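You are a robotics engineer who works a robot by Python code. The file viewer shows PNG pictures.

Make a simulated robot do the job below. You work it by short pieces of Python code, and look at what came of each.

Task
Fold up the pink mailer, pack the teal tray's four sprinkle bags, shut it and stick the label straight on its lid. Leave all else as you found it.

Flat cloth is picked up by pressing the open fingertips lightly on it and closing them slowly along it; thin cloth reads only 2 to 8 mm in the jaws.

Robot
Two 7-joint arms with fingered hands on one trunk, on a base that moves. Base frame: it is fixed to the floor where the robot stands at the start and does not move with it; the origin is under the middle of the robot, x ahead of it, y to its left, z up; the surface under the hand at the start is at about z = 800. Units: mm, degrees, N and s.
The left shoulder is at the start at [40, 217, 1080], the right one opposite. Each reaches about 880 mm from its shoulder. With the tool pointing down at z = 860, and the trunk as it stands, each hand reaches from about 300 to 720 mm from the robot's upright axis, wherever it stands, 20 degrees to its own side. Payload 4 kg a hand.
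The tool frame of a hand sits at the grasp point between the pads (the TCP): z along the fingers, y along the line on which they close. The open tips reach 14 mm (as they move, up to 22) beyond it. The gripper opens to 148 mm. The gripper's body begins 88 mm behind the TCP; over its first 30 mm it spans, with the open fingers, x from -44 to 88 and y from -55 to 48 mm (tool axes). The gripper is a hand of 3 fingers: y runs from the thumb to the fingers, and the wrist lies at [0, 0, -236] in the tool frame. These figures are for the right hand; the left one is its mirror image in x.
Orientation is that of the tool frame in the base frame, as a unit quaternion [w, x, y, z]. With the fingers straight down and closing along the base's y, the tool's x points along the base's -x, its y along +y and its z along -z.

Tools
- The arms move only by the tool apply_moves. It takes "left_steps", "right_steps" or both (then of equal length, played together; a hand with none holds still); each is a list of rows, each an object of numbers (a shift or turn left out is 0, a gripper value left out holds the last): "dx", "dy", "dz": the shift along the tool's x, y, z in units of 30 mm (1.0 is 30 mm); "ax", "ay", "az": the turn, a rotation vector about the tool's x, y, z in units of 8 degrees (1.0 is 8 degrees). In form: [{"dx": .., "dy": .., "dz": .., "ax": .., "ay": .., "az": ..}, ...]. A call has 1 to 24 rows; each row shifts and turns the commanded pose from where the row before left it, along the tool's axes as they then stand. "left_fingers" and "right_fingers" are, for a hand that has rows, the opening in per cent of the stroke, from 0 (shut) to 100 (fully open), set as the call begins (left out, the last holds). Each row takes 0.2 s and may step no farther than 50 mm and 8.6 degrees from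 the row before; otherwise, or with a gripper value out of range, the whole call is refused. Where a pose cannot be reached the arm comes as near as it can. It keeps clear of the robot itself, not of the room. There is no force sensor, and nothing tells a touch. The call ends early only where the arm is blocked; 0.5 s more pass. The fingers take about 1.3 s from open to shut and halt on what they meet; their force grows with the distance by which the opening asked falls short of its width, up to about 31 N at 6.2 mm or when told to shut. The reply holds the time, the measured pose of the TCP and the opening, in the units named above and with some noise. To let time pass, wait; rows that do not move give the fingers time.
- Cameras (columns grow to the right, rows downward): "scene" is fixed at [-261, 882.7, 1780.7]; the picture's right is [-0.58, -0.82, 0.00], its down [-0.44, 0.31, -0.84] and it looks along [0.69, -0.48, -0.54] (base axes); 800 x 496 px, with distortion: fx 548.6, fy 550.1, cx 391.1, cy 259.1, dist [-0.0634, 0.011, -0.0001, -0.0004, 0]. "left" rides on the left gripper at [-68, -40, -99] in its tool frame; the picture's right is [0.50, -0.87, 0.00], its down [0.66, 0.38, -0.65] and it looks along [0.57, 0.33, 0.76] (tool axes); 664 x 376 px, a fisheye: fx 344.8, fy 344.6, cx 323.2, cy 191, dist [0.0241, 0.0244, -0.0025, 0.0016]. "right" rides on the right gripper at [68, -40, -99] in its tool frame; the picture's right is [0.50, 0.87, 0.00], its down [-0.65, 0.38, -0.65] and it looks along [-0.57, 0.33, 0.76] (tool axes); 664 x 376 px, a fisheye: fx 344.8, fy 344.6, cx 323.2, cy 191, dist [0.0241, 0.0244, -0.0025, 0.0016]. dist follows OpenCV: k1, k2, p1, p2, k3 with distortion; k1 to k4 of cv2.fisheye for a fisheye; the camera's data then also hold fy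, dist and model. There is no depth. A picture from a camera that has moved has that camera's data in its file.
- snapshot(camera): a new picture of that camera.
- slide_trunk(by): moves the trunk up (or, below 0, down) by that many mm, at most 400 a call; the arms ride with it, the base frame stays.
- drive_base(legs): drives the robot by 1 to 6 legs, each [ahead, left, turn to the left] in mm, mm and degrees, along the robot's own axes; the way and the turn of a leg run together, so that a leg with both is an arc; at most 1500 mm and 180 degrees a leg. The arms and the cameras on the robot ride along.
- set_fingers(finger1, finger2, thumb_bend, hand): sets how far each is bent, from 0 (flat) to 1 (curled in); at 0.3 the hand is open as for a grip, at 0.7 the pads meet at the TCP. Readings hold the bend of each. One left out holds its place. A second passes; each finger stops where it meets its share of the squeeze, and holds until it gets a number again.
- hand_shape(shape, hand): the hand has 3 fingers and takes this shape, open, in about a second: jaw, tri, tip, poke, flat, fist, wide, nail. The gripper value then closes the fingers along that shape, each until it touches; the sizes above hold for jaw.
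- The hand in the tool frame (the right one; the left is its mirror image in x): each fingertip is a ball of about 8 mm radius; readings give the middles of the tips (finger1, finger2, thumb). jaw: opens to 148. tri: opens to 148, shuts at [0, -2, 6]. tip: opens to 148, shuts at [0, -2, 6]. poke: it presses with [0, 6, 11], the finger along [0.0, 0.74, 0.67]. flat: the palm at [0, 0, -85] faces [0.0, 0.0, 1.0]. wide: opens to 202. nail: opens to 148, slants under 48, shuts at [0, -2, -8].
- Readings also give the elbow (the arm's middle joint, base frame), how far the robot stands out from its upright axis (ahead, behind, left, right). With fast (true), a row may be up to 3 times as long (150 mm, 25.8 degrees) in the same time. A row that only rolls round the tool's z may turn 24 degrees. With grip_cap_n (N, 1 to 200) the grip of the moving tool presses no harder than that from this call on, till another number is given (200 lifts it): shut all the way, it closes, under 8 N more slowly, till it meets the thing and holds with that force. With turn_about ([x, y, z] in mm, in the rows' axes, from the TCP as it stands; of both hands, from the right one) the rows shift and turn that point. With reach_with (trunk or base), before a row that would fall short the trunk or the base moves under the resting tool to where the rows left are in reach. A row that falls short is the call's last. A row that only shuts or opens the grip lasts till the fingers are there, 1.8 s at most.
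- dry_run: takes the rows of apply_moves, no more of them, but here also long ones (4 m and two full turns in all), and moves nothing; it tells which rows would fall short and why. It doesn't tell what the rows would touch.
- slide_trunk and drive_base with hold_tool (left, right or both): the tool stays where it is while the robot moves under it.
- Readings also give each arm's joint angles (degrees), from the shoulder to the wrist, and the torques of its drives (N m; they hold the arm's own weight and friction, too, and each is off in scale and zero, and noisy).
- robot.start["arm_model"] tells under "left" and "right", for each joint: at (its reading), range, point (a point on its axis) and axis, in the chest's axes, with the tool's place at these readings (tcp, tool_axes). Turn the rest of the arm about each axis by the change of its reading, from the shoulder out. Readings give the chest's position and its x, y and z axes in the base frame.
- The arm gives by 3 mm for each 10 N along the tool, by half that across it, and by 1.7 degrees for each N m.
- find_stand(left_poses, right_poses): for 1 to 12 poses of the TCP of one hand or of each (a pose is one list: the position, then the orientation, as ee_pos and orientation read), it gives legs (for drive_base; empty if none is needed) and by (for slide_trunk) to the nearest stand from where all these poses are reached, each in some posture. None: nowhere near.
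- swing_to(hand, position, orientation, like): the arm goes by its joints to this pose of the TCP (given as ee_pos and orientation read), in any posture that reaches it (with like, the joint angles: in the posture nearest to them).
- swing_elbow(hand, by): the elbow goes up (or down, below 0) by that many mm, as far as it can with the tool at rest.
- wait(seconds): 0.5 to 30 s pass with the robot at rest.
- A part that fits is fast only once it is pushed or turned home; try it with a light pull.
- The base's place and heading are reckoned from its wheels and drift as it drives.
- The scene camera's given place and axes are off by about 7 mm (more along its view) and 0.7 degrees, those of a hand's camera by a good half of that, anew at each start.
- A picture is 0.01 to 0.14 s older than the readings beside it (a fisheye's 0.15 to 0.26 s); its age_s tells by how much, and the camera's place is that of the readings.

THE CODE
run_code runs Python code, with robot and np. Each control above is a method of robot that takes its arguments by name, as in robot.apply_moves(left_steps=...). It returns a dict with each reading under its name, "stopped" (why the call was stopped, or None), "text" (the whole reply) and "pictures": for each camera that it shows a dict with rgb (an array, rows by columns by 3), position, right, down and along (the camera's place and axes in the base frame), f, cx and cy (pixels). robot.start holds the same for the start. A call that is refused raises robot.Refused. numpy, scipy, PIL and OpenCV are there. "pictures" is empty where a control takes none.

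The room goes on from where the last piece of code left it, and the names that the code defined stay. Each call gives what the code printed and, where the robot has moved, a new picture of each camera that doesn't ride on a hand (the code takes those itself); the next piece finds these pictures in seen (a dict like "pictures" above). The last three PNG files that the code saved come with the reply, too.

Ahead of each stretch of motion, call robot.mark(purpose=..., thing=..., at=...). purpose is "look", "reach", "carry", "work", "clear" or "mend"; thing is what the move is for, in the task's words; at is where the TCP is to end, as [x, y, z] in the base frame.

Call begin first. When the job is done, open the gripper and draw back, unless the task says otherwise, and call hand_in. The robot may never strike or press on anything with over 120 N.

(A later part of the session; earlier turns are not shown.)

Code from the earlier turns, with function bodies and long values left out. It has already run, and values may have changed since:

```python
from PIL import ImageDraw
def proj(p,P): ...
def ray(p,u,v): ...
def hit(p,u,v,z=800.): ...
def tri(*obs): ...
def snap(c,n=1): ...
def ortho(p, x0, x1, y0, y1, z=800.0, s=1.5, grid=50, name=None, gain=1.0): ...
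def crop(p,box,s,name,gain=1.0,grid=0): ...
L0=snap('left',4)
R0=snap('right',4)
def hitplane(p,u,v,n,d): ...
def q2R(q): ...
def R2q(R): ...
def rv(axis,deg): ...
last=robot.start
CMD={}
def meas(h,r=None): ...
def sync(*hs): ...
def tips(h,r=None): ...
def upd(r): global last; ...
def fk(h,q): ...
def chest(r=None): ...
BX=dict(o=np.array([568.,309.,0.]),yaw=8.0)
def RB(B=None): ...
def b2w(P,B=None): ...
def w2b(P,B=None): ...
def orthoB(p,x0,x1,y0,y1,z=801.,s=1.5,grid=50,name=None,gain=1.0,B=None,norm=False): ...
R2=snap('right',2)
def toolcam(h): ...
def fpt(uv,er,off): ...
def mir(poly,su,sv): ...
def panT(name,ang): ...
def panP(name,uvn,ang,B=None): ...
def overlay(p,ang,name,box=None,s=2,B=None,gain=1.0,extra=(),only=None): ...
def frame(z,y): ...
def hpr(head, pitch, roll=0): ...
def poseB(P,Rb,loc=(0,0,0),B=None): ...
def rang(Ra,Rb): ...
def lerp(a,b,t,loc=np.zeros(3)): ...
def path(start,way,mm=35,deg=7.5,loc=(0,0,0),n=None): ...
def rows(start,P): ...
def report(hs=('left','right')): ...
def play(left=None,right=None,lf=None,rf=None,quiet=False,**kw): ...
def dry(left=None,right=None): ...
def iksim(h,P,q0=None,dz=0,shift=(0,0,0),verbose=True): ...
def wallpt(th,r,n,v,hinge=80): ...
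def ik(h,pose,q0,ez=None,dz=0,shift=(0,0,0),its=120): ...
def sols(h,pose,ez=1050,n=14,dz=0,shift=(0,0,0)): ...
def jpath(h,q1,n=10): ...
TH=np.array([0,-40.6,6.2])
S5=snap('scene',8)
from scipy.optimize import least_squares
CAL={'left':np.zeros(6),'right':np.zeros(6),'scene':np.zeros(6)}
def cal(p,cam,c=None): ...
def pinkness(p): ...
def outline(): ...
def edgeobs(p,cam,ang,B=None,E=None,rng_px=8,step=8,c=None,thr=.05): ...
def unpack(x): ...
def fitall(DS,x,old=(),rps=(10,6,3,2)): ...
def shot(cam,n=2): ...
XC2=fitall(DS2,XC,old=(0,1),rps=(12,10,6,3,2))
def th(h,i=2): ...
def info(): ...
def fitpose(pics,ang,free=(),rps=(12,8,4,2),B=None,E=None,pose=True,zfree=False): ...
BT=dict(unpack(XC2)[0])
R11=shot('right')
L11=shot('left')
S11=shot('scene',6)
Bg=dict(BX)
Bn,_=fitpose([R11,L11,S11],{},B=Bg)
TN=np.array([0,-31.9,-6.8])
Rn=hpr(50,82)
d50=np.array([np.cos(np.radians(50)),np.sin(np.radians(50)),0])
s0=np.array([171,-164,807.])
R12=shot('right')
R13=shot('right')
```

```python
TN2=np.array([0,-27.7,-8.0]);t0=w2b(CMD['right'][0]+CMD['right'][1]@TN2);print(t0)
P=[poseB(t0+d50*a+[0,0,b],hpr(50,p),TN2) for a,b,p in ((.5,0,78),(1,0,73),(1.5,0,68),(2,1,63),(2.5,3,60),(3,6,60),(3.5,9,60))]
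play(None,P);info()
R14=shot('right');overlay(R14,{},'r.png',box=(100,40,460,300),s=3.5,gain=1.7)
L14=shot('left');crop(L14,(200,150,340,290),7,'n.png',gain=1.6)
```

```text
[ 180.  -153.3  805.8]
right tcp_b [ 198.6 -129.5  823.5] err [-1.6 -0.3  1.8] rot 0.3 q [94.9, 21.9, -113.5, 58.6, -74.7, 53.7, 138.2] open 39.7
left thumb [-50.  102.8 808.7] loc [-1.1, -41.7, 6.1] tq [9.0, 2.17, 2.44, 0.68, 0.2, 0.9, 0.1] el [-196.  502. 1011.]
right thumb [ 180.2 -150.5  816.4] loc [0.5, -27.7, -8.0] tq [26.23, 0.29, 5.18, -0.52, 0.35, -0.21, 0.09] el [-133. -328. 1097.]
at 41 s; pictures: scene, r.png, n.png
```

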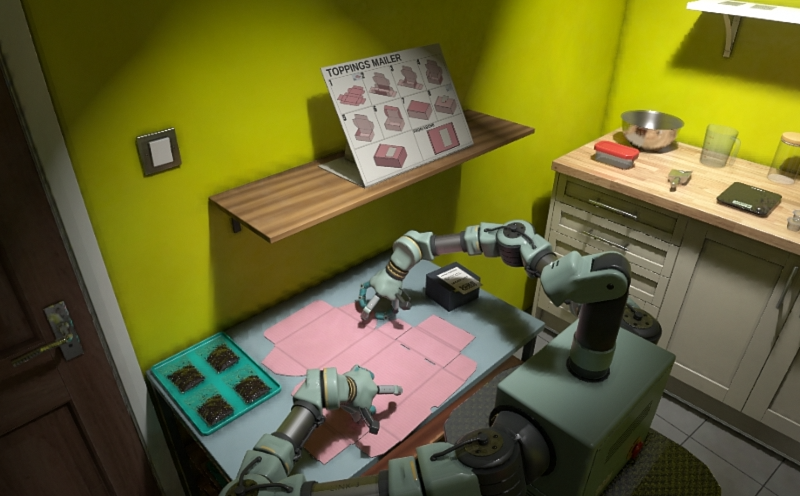

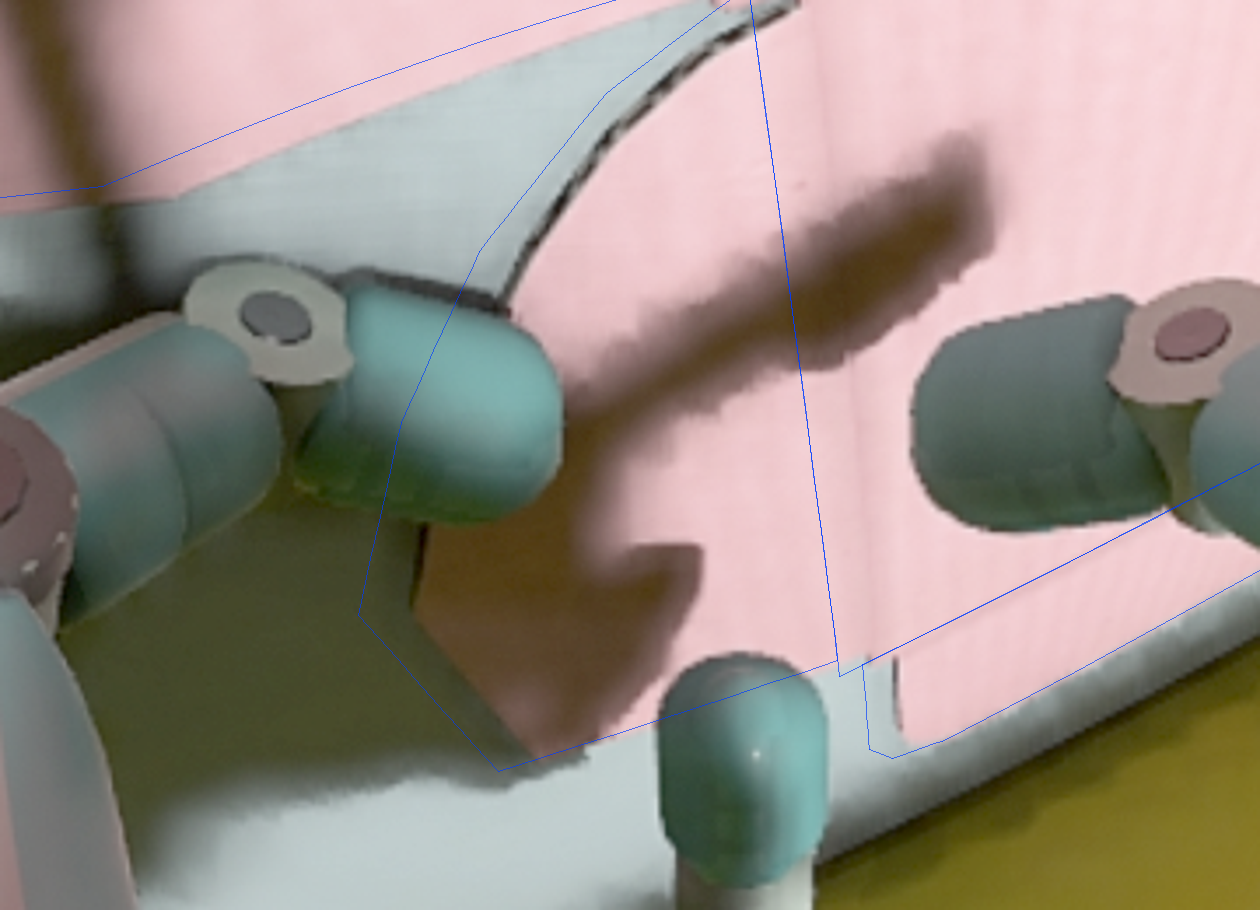

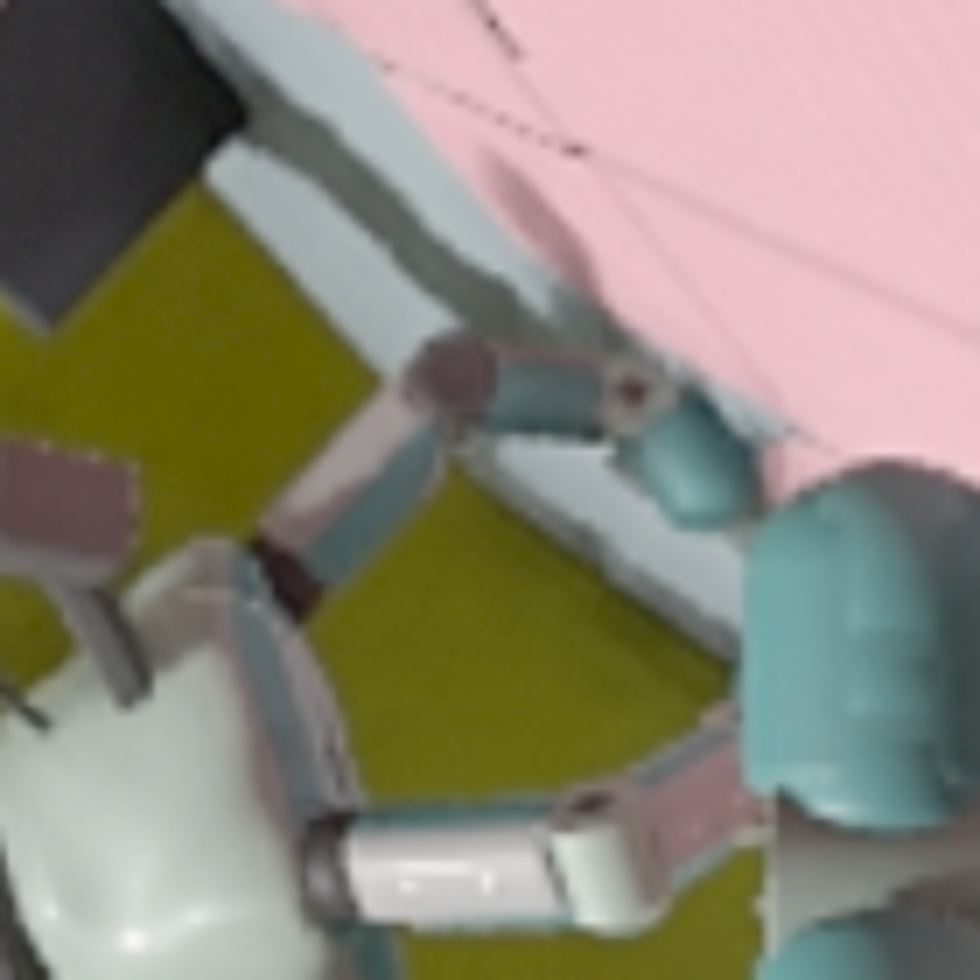

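```python
p,R=meas('right')
for nm,uv,off in (('pip',(200+455/7,150+375/7),10),('dip',(200+632/7,150+390/7),9),('tip',(200+712/7,150+478/7),0),('base',(200+285/7,150+580/7),8)):
    X=hitplane(L14,uv[0]-.5,uv[1]-.5,R[:,0],R[:,0]@p+off);print(nm,R.T@(X-p))
print(proj(L14,tips('right')))
TCc=cal(toolcam('right'),'right')
for nm,uv,off in (('dip',(100+277/3.5,40+318/3.5),9),):
    X=hitplane(TCc,uv[0]-.5,uv[1]-.5,np.array([1,0,0.]),off);print(nm,X)
I=crop(R14,(130,90,290,210),8,None,gain=1.7);D=ImageDraw.Draw(I)
c=np.array(last['right_fingertips'][2]);w=c-TCc['position'];w/=np.linalg.norm(w);a=np.cross(w,[0,0,1]);a/=np.linalg.norm(a);b=np.cross(w,a)
uv=proj(TCc,[c+8*(a*np.cos(t)+b*np.sin(t)) for t in np.linspace(0,6.3,40)]);D.line([tuple(x) for x in (uv-[130,90]+.5)*8],fill=(255,0,0));I.save('a.png')
S14=shot('scene',8);crop(S14,(350,280,420,335),16,'s.png',gain=1.5)
```

```text
pip [ 10.  -64.6 -41.8]
dip [  9.  -51.8 -11.3]
tip [  0.  -32.9  -1.7]
base [  8.  -37.9 -83.3]
[[308.9 251.2]
 [307.9 254.2]
 [297.9 222.9]]
dip [  9.  -48.9 -16.7]
at 41 s; pictures: a.png, s.png
```

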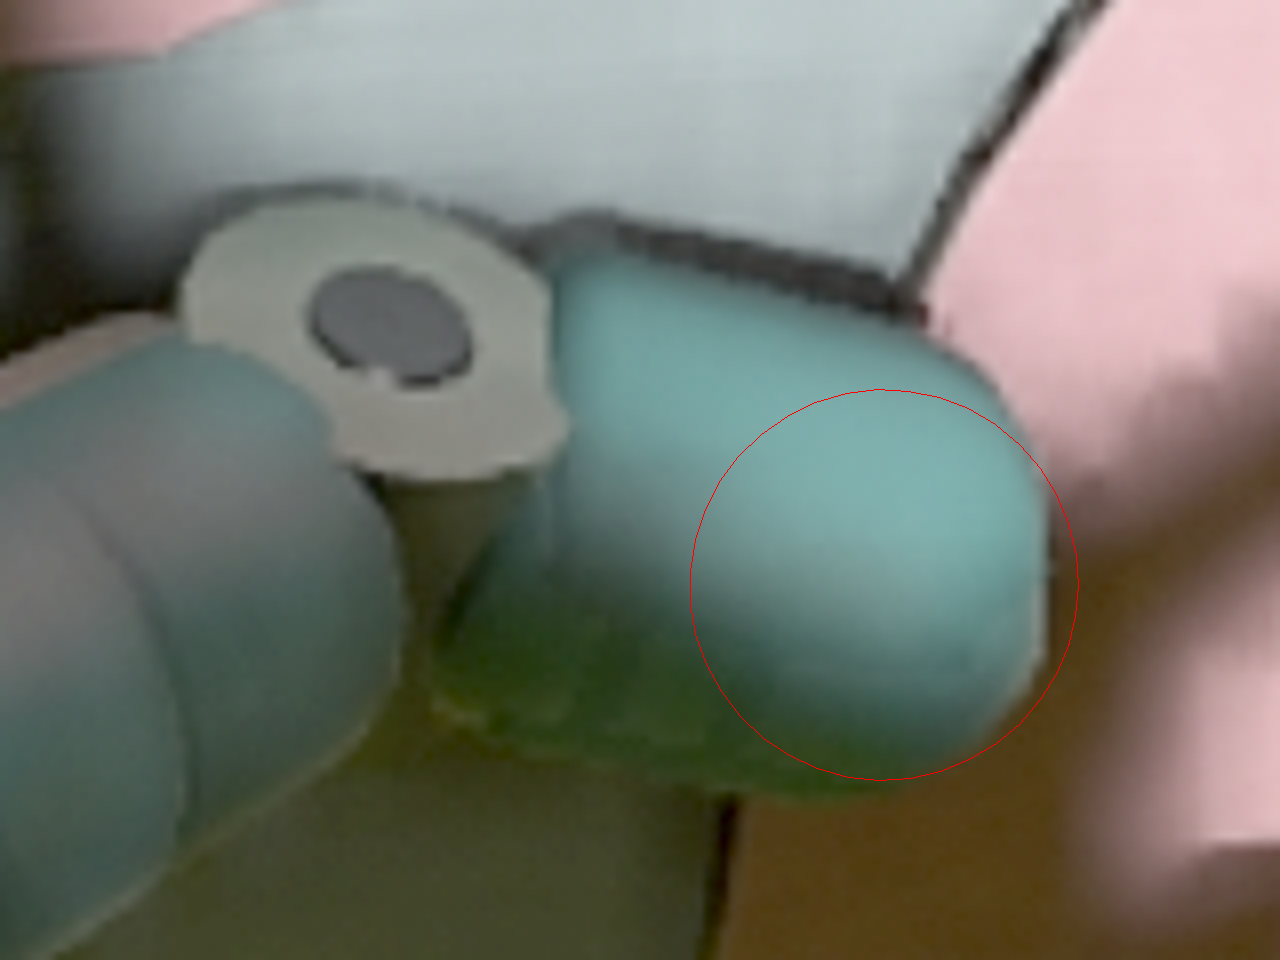

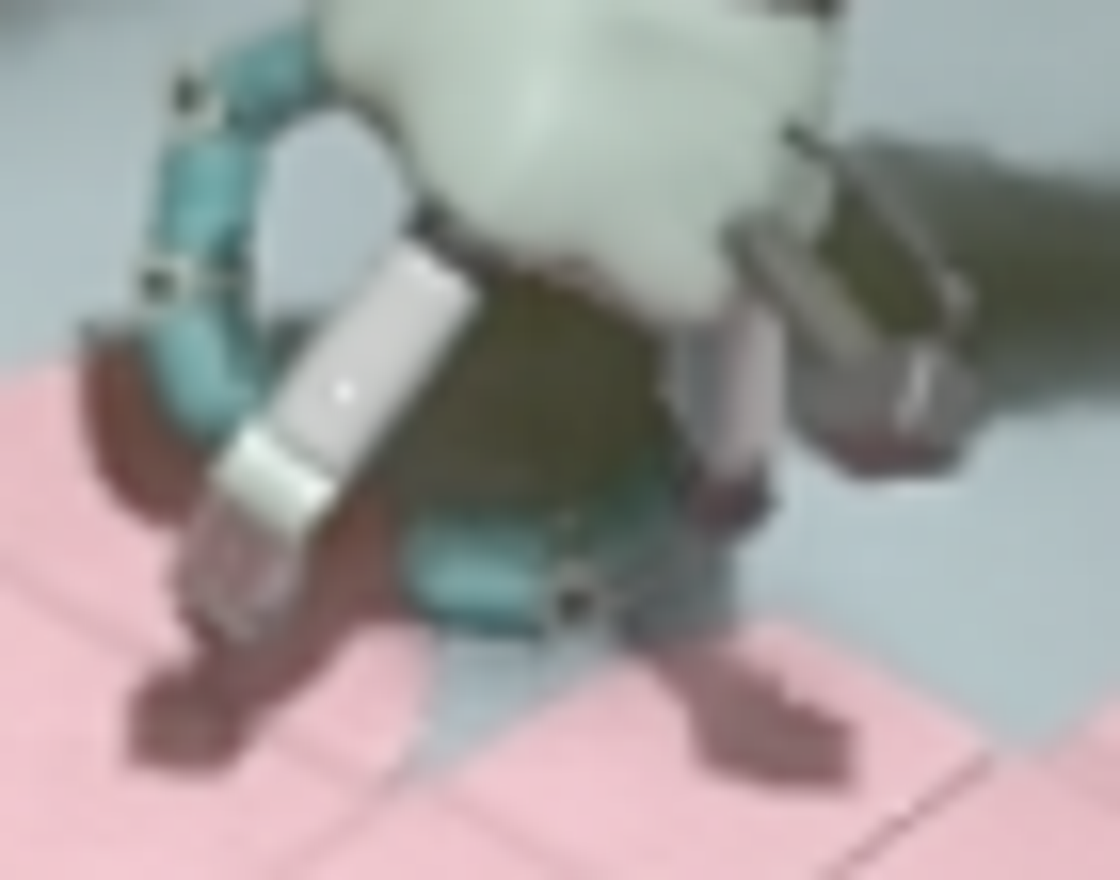

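```python
R14=shot('right');L14=shot('left')
Bn,_=fitpose([R14,L14,S14],{});BX.update(Bn);print(w2b(BX['o'],BT))
orthoB(cal(S5,'scene'),-260,-100,-450,450,z=799.3,s=1.5,name='a.png',B=BT,grid=20,gain=1.3)
orthoB(cal(R2,'right'),-260,-100,-100,500,z=799.3,s=2.2,name='b.png',B=BT,grid=20,gain=1.3)
B0=unpack(XC2)[1]
orthoB(cal(R0,'right'),-260,-100,-400,500,z=799.3,s=1.5,name='c.png',B=B0,grid=20,gain=1.3)
```

```text
fit [74, 75, 215] med 0.42 {'o': array([550.2, 314. ,   0. ]), 'yaw': np.float64(12.72113991019501), 'z': np.float64(800.8134804143771)} {}
[-13.7   3.5   0. ]
at 41 s; pictures: a.png, b.png, c.png
```

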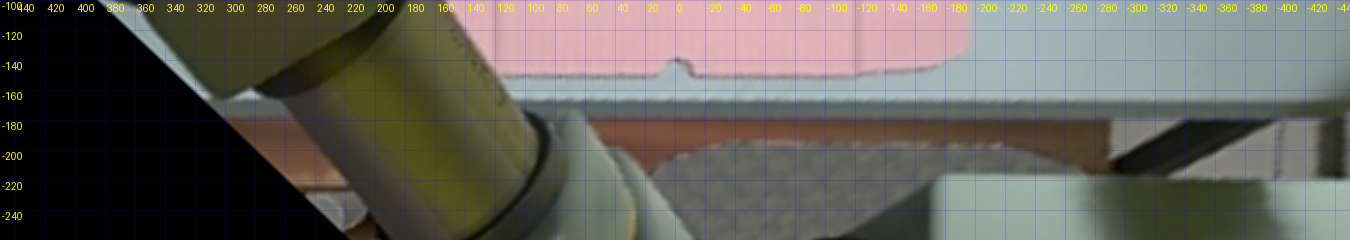

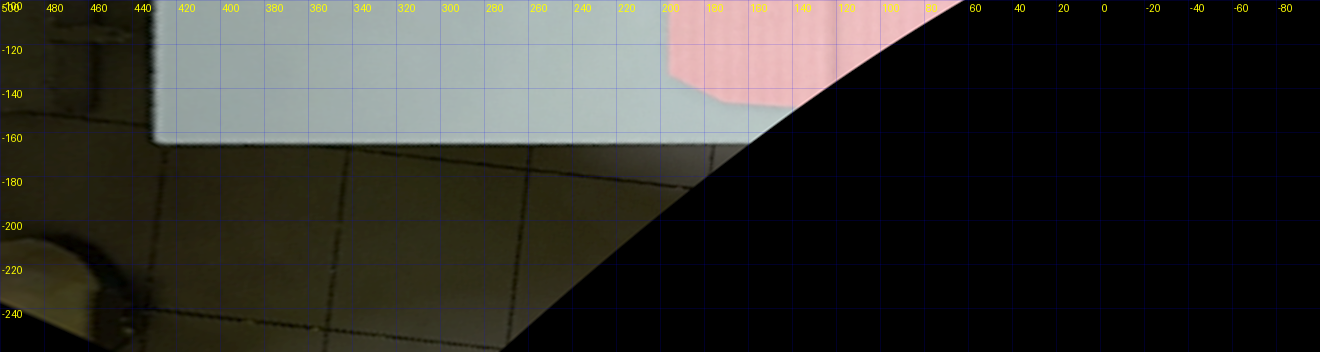

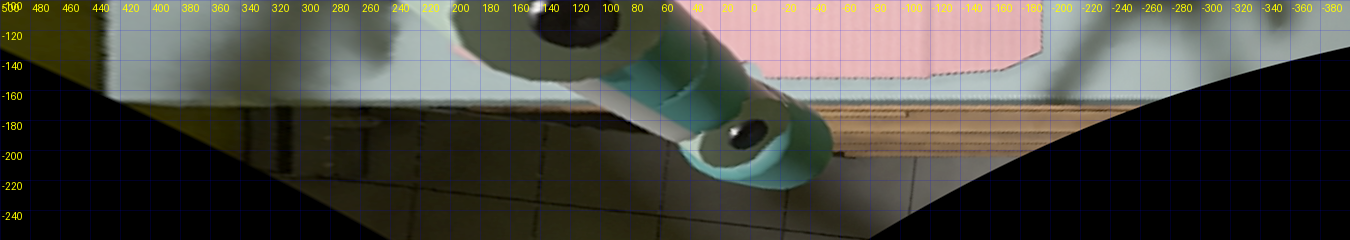

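```python
for uv in [(488,10),(497,50),(540,140),(600,235),(630,280)]:
    w=ray(L0,*uv);o=L0['position'];t=-(o[:2]@w[:2])/(w[:2]@w[:2]);X=o+t*w;print(uv,X.round(),np.linalg.norm(X[:2]).round())
print(w2b(np.array([58.4,235.2,0]),BT))
crop(L0,(400,0,664,376),3,'a.png',gain=2.5,grid=20)
BG=dict(o=b2w([-125.5,0,0],BT),yaw=BT['yaw'],z=800.8)
for h,k,w in [('right','fw0',poseB([-140,-70,785],hpr(80,25),TH,BG)),('right','fw1',poseB([-55,-70,860],hpr(80,25),TH,BG)),('right','side',poseB([-62,-285,788],hpr(90,30),TH,BG)),('left','ped',poseB([-66,90,805],hpr(-90,42),TH,BG)),('left','hold',poseB([-5,90,805],hpr(-90,42),TH,BG))]:
    q,e,el=ik(h,w,last[h+'_joint angles'],1060);print(h,k,q.round(),round(e,1),el.round())
```

```text
(488, 10) [  13.  -14. -188.] 19.0
(497, 50) [-46.  72.  30.] 85.0
(540, 140) [-75. 168. 477.] 184.0
(600, 235) [-77. 186. 767.] 201.0
(630, 280) [-77. 183. 868.] 199.0
[-511.8    0.1    0. ]
right fw0 [  31.   66.  -70.  143. -135.   31.  168.] 82.7 [-405. -517.  935.]
right fw1 [  70.   64.  -86.  142. -109.   27.  167.] 0.0 [-326. -516. 1016.]
right side [ 66.  84. -91. 114. -52.  63.  67.] 0.0 [-449. -552. 1053.]
left ped [  80.   59.  -99.  140. -108.   41.  157.] 0.0 [-205.  523. 1040.]
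left hold [  85.   56. -102.  127.  -91.   40.  141.] 0.0 [-184.  507. 1055.]
at 41 s; pictures: a.png
```

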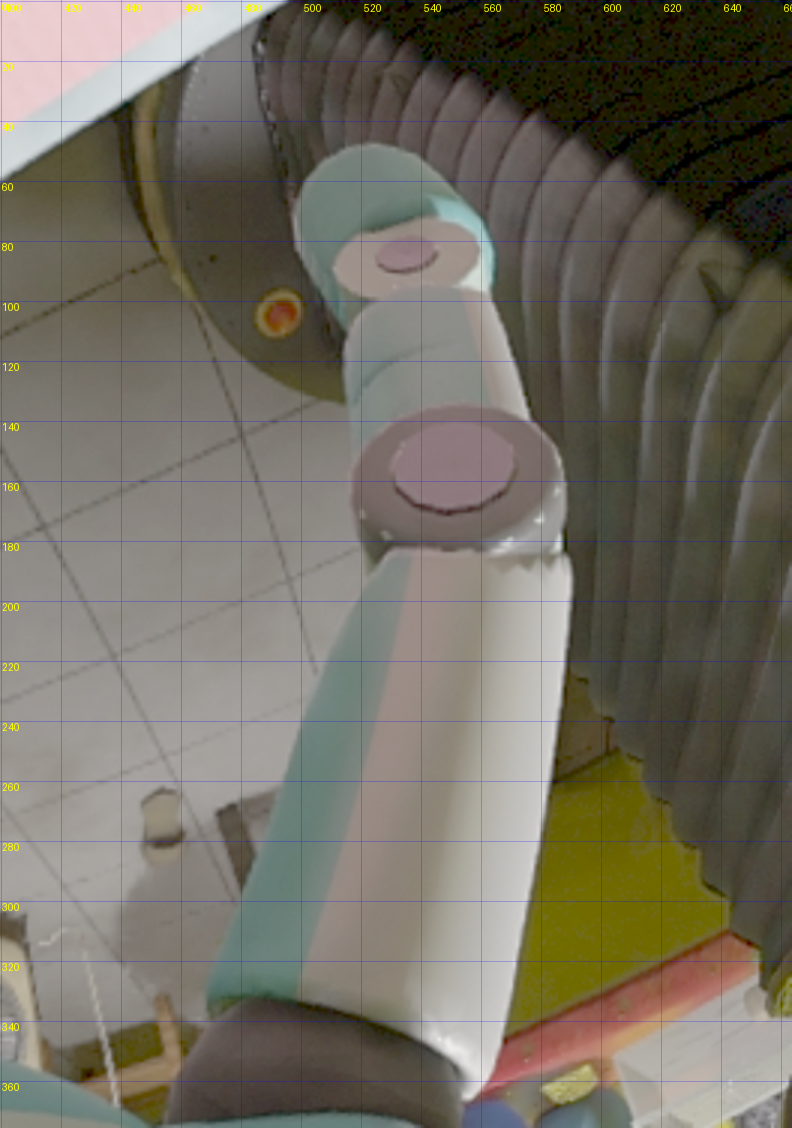

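```python
robot.mark(purpose='reach',thing='pink mailer',at=[float(x) for x in poseB([161,160,806],hpr(-92,42),TH)[0]])
PL=path(CMD['left'],[poseB([-45,105,825],hpr(-84,42),TH),poseB([150,158,828],hpr(-92,42),TH),poseB([162,160,816],hpr(-92,42),TH)],loc=TH,mm=30)
PR=path(CMD['right'],[poseB([172,-160,830],hpr(60,55),TH),poseB([162,-160,826],hpr(82,42),TH)],loc=TH,n=len(PL))
play(PL,PR)
upd(robot.set_fingers(finger1=0.45,finger2=0.45,thumb_bend=0.52,hand='right'))
PL=[poseB([162,160,z],hpr(-92,42),TH) for z in (815,813,811,809,807,805)]
PR=[poseB([162,-160,z],hpr(82,42),TH) for z in (822,818,814,810,807,805)]
play(PL,PR);info()
R15=shot('right');overlay(R15,{},'r.png',gain=1.5);L15=shot('left');overlay(L15,{},'l.png',gain=1.5)
```

```text
left tcp_b [163.1 137.9 852.9] err [1.8 0.5 2.6] rot 0.3 q [80.2, 32.5, -80.6, 49.7, -77.8, 87.8, 76.1] open 66.9
right tcp_b [ 161.2 -138.1  861.5] err [-3.9 -0.4  1.2] rot 0.6 q [86.8, 24.2, -97.5, 40.9, -60.5, 83.0, 72.7] open 39.7
left tcp_b [161.4 137.4 843.7] err [ 0.2 -0.1  4.4] rot 0.5 q [79.4, 32.4, -80.7, 49.6, -78.0, 86.9, 75.9] open 66.2
right tcp_b [ 161.9 -139.6  841.5] err [-3.2 -1.9  2.2] rot 0.5 q [84.8, 23.1, -97.3, 38.2, -60.4, 83.0, 70.6] open 66.6
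left thumb [161.3 159.8 810.3] loc [-0.9, -39.8, 6.0] tq [16.7, 0.83, 3.18, 0.36, -0.15, -0.01, 0.09] el [-103.  385. 1028.]
right thumb [ 159.2 -160.6  807.4] loc [-0.1, -39.6, 6.8] tq [23.62, 0.27, 2.91, 0.33, 0.29, 0.29, 0.07] el [-142. -335. 1046.]
at 47 s; pictures: scene, r.png, l.png
```

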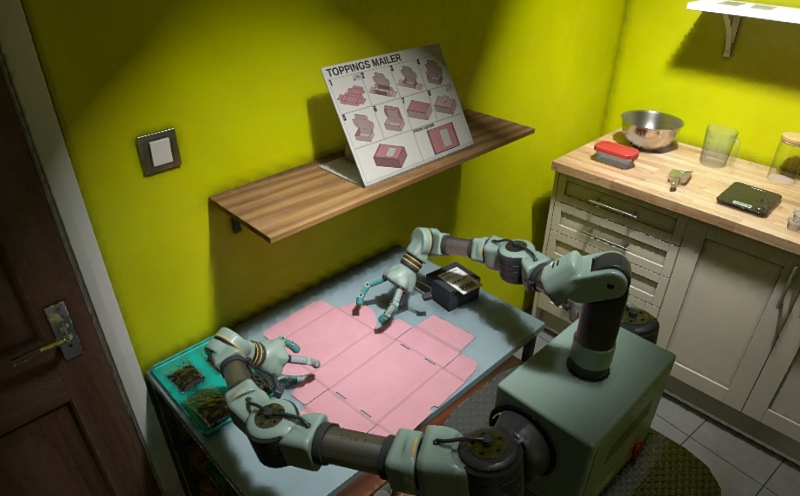

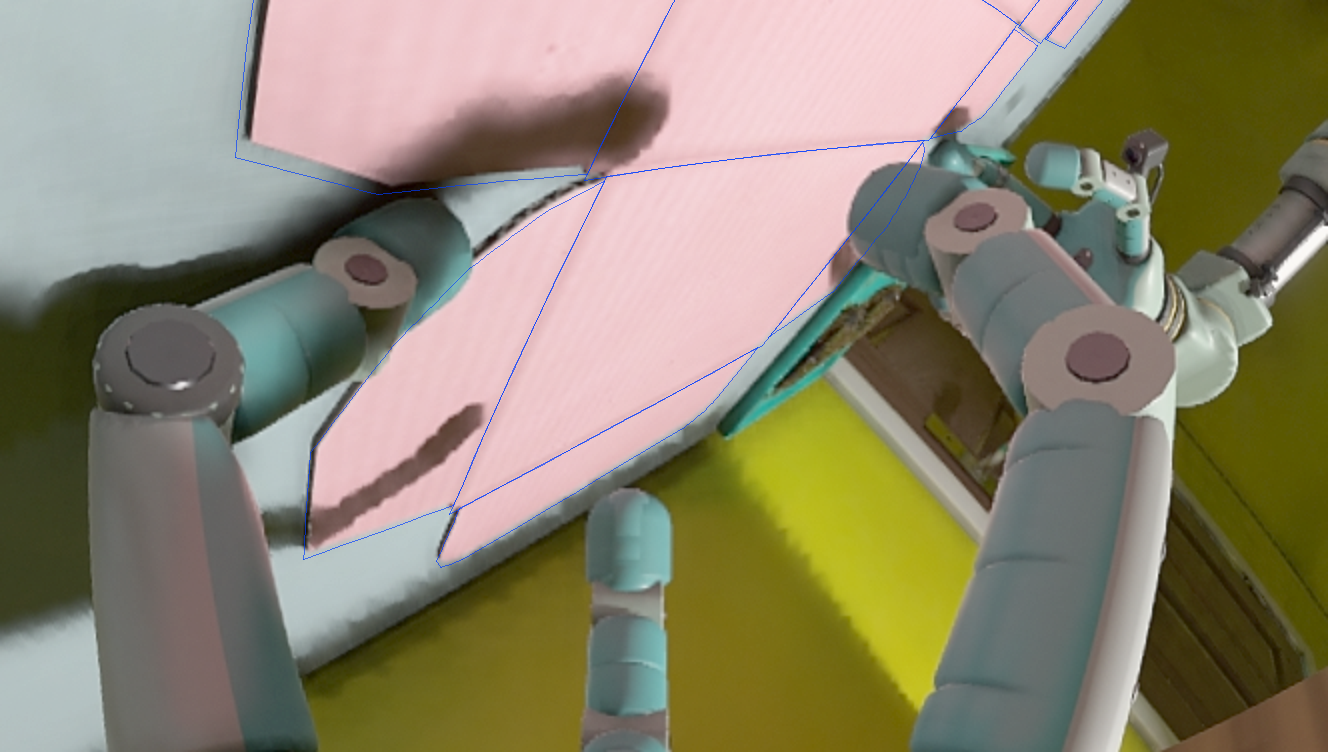

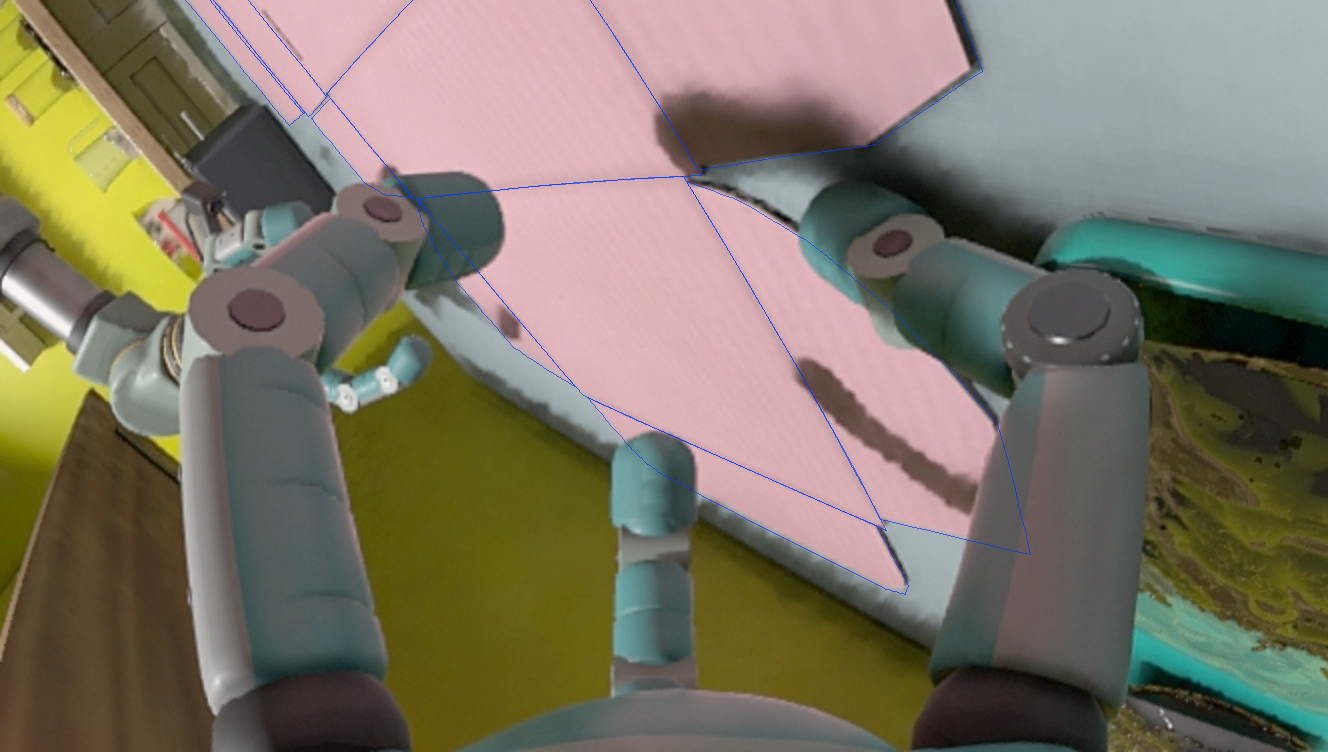

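```python
def resync(h,dz=0):
    p,R=meas(h);CMD[h]=(p-np.array([0,0,dz]),CMD[h][1] if rang(R,CMD[h][1])<1 else R)
resync('left',2);resync('right',1.5)
robot.mark(purpose='work',thing='pink mailer',at=[float(x) for x in poseB([28,170,806],hpr(-90,55),TH,BT)[0]])
tl=w2b(tips('left')[2],BT);tr=w2b(tips('right')[2],BT);print(tl,tr)
PL=path(CMD['left'],[poseB([tl[0],tl[1],805.5],hpr(-88,55),TH,BT)],loc=TH,n=3)+[poseB([u,tl[1],805.5],hpr(-88,55),TH,BT) for u in np.linspace(tl[0],120,5)[1:]]
PR=[poseB([u,tr[1],805.3],hpr(86,42),TH,BT) for u in np.linspace(tr[0],120,8)[1:]]
play(PL,PR);info()
print(w2b(tips('left')[2],BT),w2b(tips('right')[2],BT))
R15=shot('right');L15=shot('left');S15=shot('scene',4)
Bn,_=fitpose([R15,L15,S15],{},B=dict(o=b2w([-33,8,0],BT),yaw=BT['yaw']+.5,z=800.8));print(w2b(Bn['o'],BT))
overlay(R15,{},'r.png',gain=1.5,B=Bn);overlay(L15,{},'l.png',gain=1.5,B=Bn)
```

```text
[136.  174.2 810.3] [ 156.4 -145.6  807.4]
left tcp_b [145.2 130.2 837. ] err [ 1.  -1.   3.1] rot 0.6 q [84.0, 33.6, -87.0, 62.0, -87.1, 82.7, 91.0] open 67.4
right tcp_b [ 126.  -135.3  842.3] err [-0.1  0.3  2.7] rot 0.6 q [85.2, 32.0, -96.8, 58.6, -60.8, 71.8, 82.2] open 67.3
left thumb [145.7 160.3 809.2] loc [-0.8, -40.5, 5.6] tq [14.29, 1.06, 2.84, 0.45, -0.15, 0.79, 0.11] el [-104.  393. 1048.]
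right thumb [ 123.4 -158.6  808.5] loc [-0.3, -40.8, 5.0] tq [20.09, 1.37, 3.68, 0.53, 0.07, 0.67, 0.12] el [-169. -383. 1052.]
[120.5 173.5 809.2] [ 120.5 -146.1  808.5]
fit [99, 116, 154] med 0.46 {'o': array([532. , 320.9,   0. ]), 'yaw': np.float64(8.772710339227094), 'z': np.float64(800.801831475276)} {}
[-30.6  13.1   0. ]
at 49 s; pictures: scene, r.png, l.png
```

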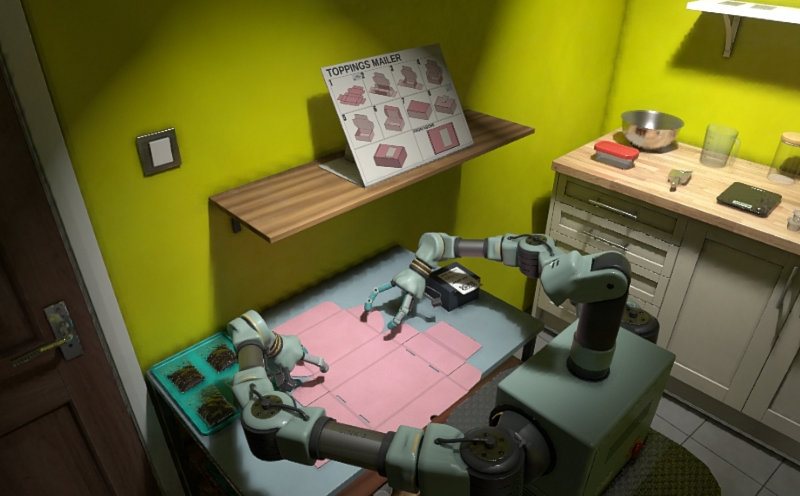

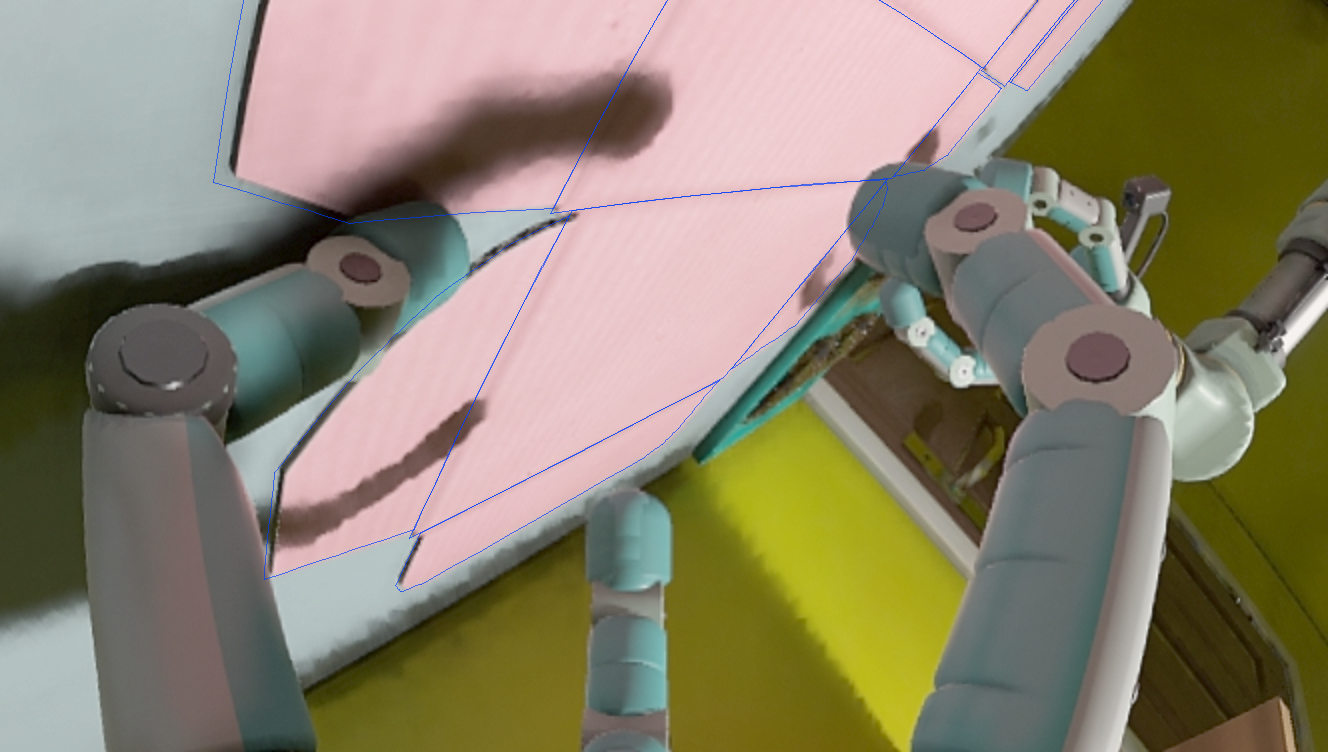

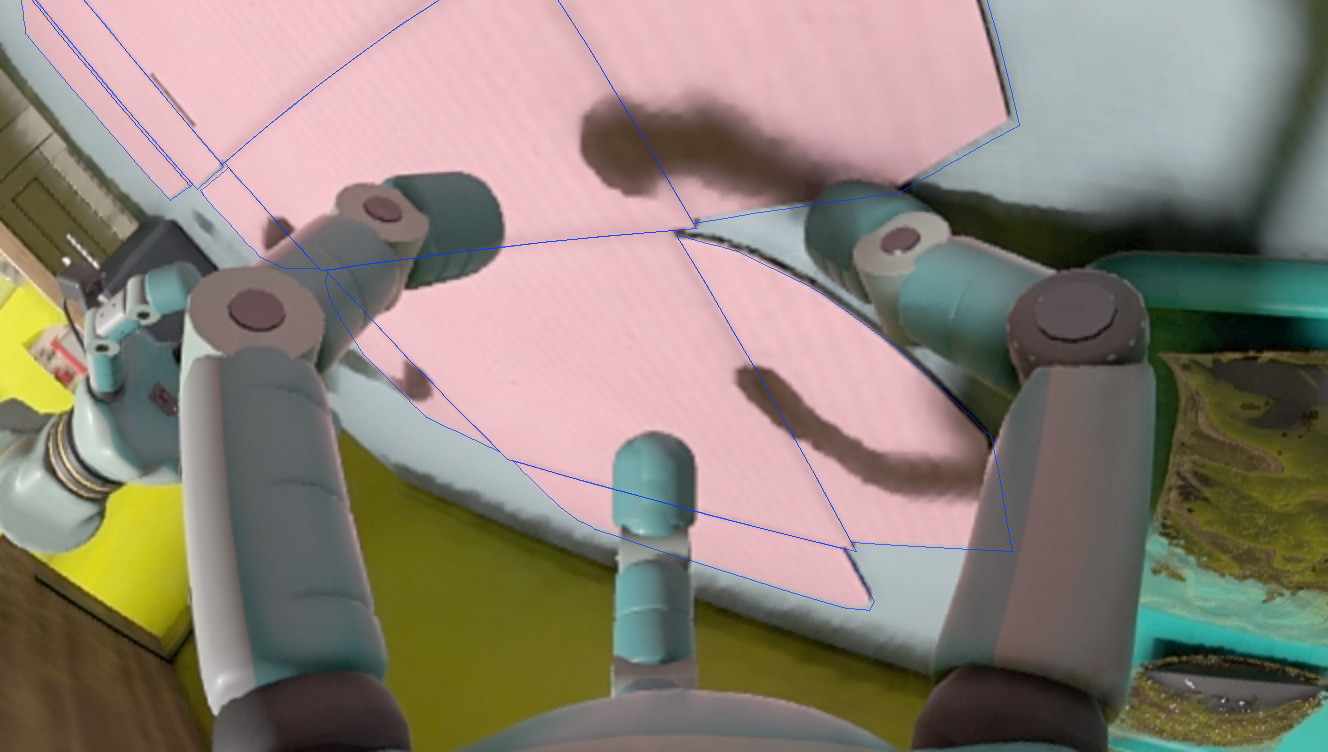

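```python
BX.update(Bn)
def ride(before):
    # carry CMD along with a base move
    (x0,y0,h0),(x1,y1,h1)=before,last['robot x, y, heading'];R=rv([0,0,1],h1-h0)
    for h in CMD:CMD[h]=(R@(CMD[h][0]-[x0,y0,0])+[x1,y1,0],R@CMD[h][1])
b=last['robot x, y, heading']
upd(robot.drive_base(legs=[[-95,-2,0]]));ride(b);print(last['robot x, y, heading']);report();info()
R16=shot('right');L16=shot('left');S16=shot('scene',6)
Bg=dict(o=b2w([-125,13,0],BT),yaw=BT['yaw'],z=800.8)
Bn,_=fitpose([R16,L16],{},B=Bg);print(w2b(Bn['o'],BT))
Bs,_=fitpose([S16],{},B=Bg);print(w2b(Bs['o'],BT))
overlay(R16,{},'r.png',gain=1.5,B=Bn);overlay(S16,{},'s.png',box=(240,280,520,496),s=4.5,B=Bs)
```

```text
[-38.4, 220.1, 7.8]
left tcp_b [ 57.2 130.8 837.7] err [3.1 0.7 3.8] rot 0.6 q [84.1, 33.5, -87.1, 62.0, -87.2, 82.9, 91.1] open 67.8
right tcp_b [  54.3 -133.7  842.5] err [0.4 3.8 2.9] rot 0.7 q [85.1, 32.0, -96.7, 58.6, -60.6, 71.8, 82.2] open 70.0
left thumb [ 55.5 160.8 810. ] loc [-0.8, -40.5, 5.6] tq [13.83, -0.03, 2.71, 0.23, 0.0, 0.63, 0.07] el [-212.  376. 1047.]
right thumb [  52.  -160.1  808. ] loc [0.6, -43.4, 2.9] tq [21.36, 2.75, 3.83, 0.34, -0.46, 0.14, 0.13] el [-223. -402. 1050.]
fit [71, 122] med 0.80 {'o': array([431.3, 305.1,   0. ]), 'yaw': np.float64(8.84137482226107), 'z': np.float64(800.8005486988163)} {}
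[-132.5   12.7    0. ]
fit [143] med 0.33 {'o': array([428.3, 303.5,   0. ]), 'yaw': np.float64(8.84197151238426), 'z': np.float64(800.8000152438188)} {}
[-135.7   11.6    0. ]
at 51 s; pictures: scene, r.png, s.png
```

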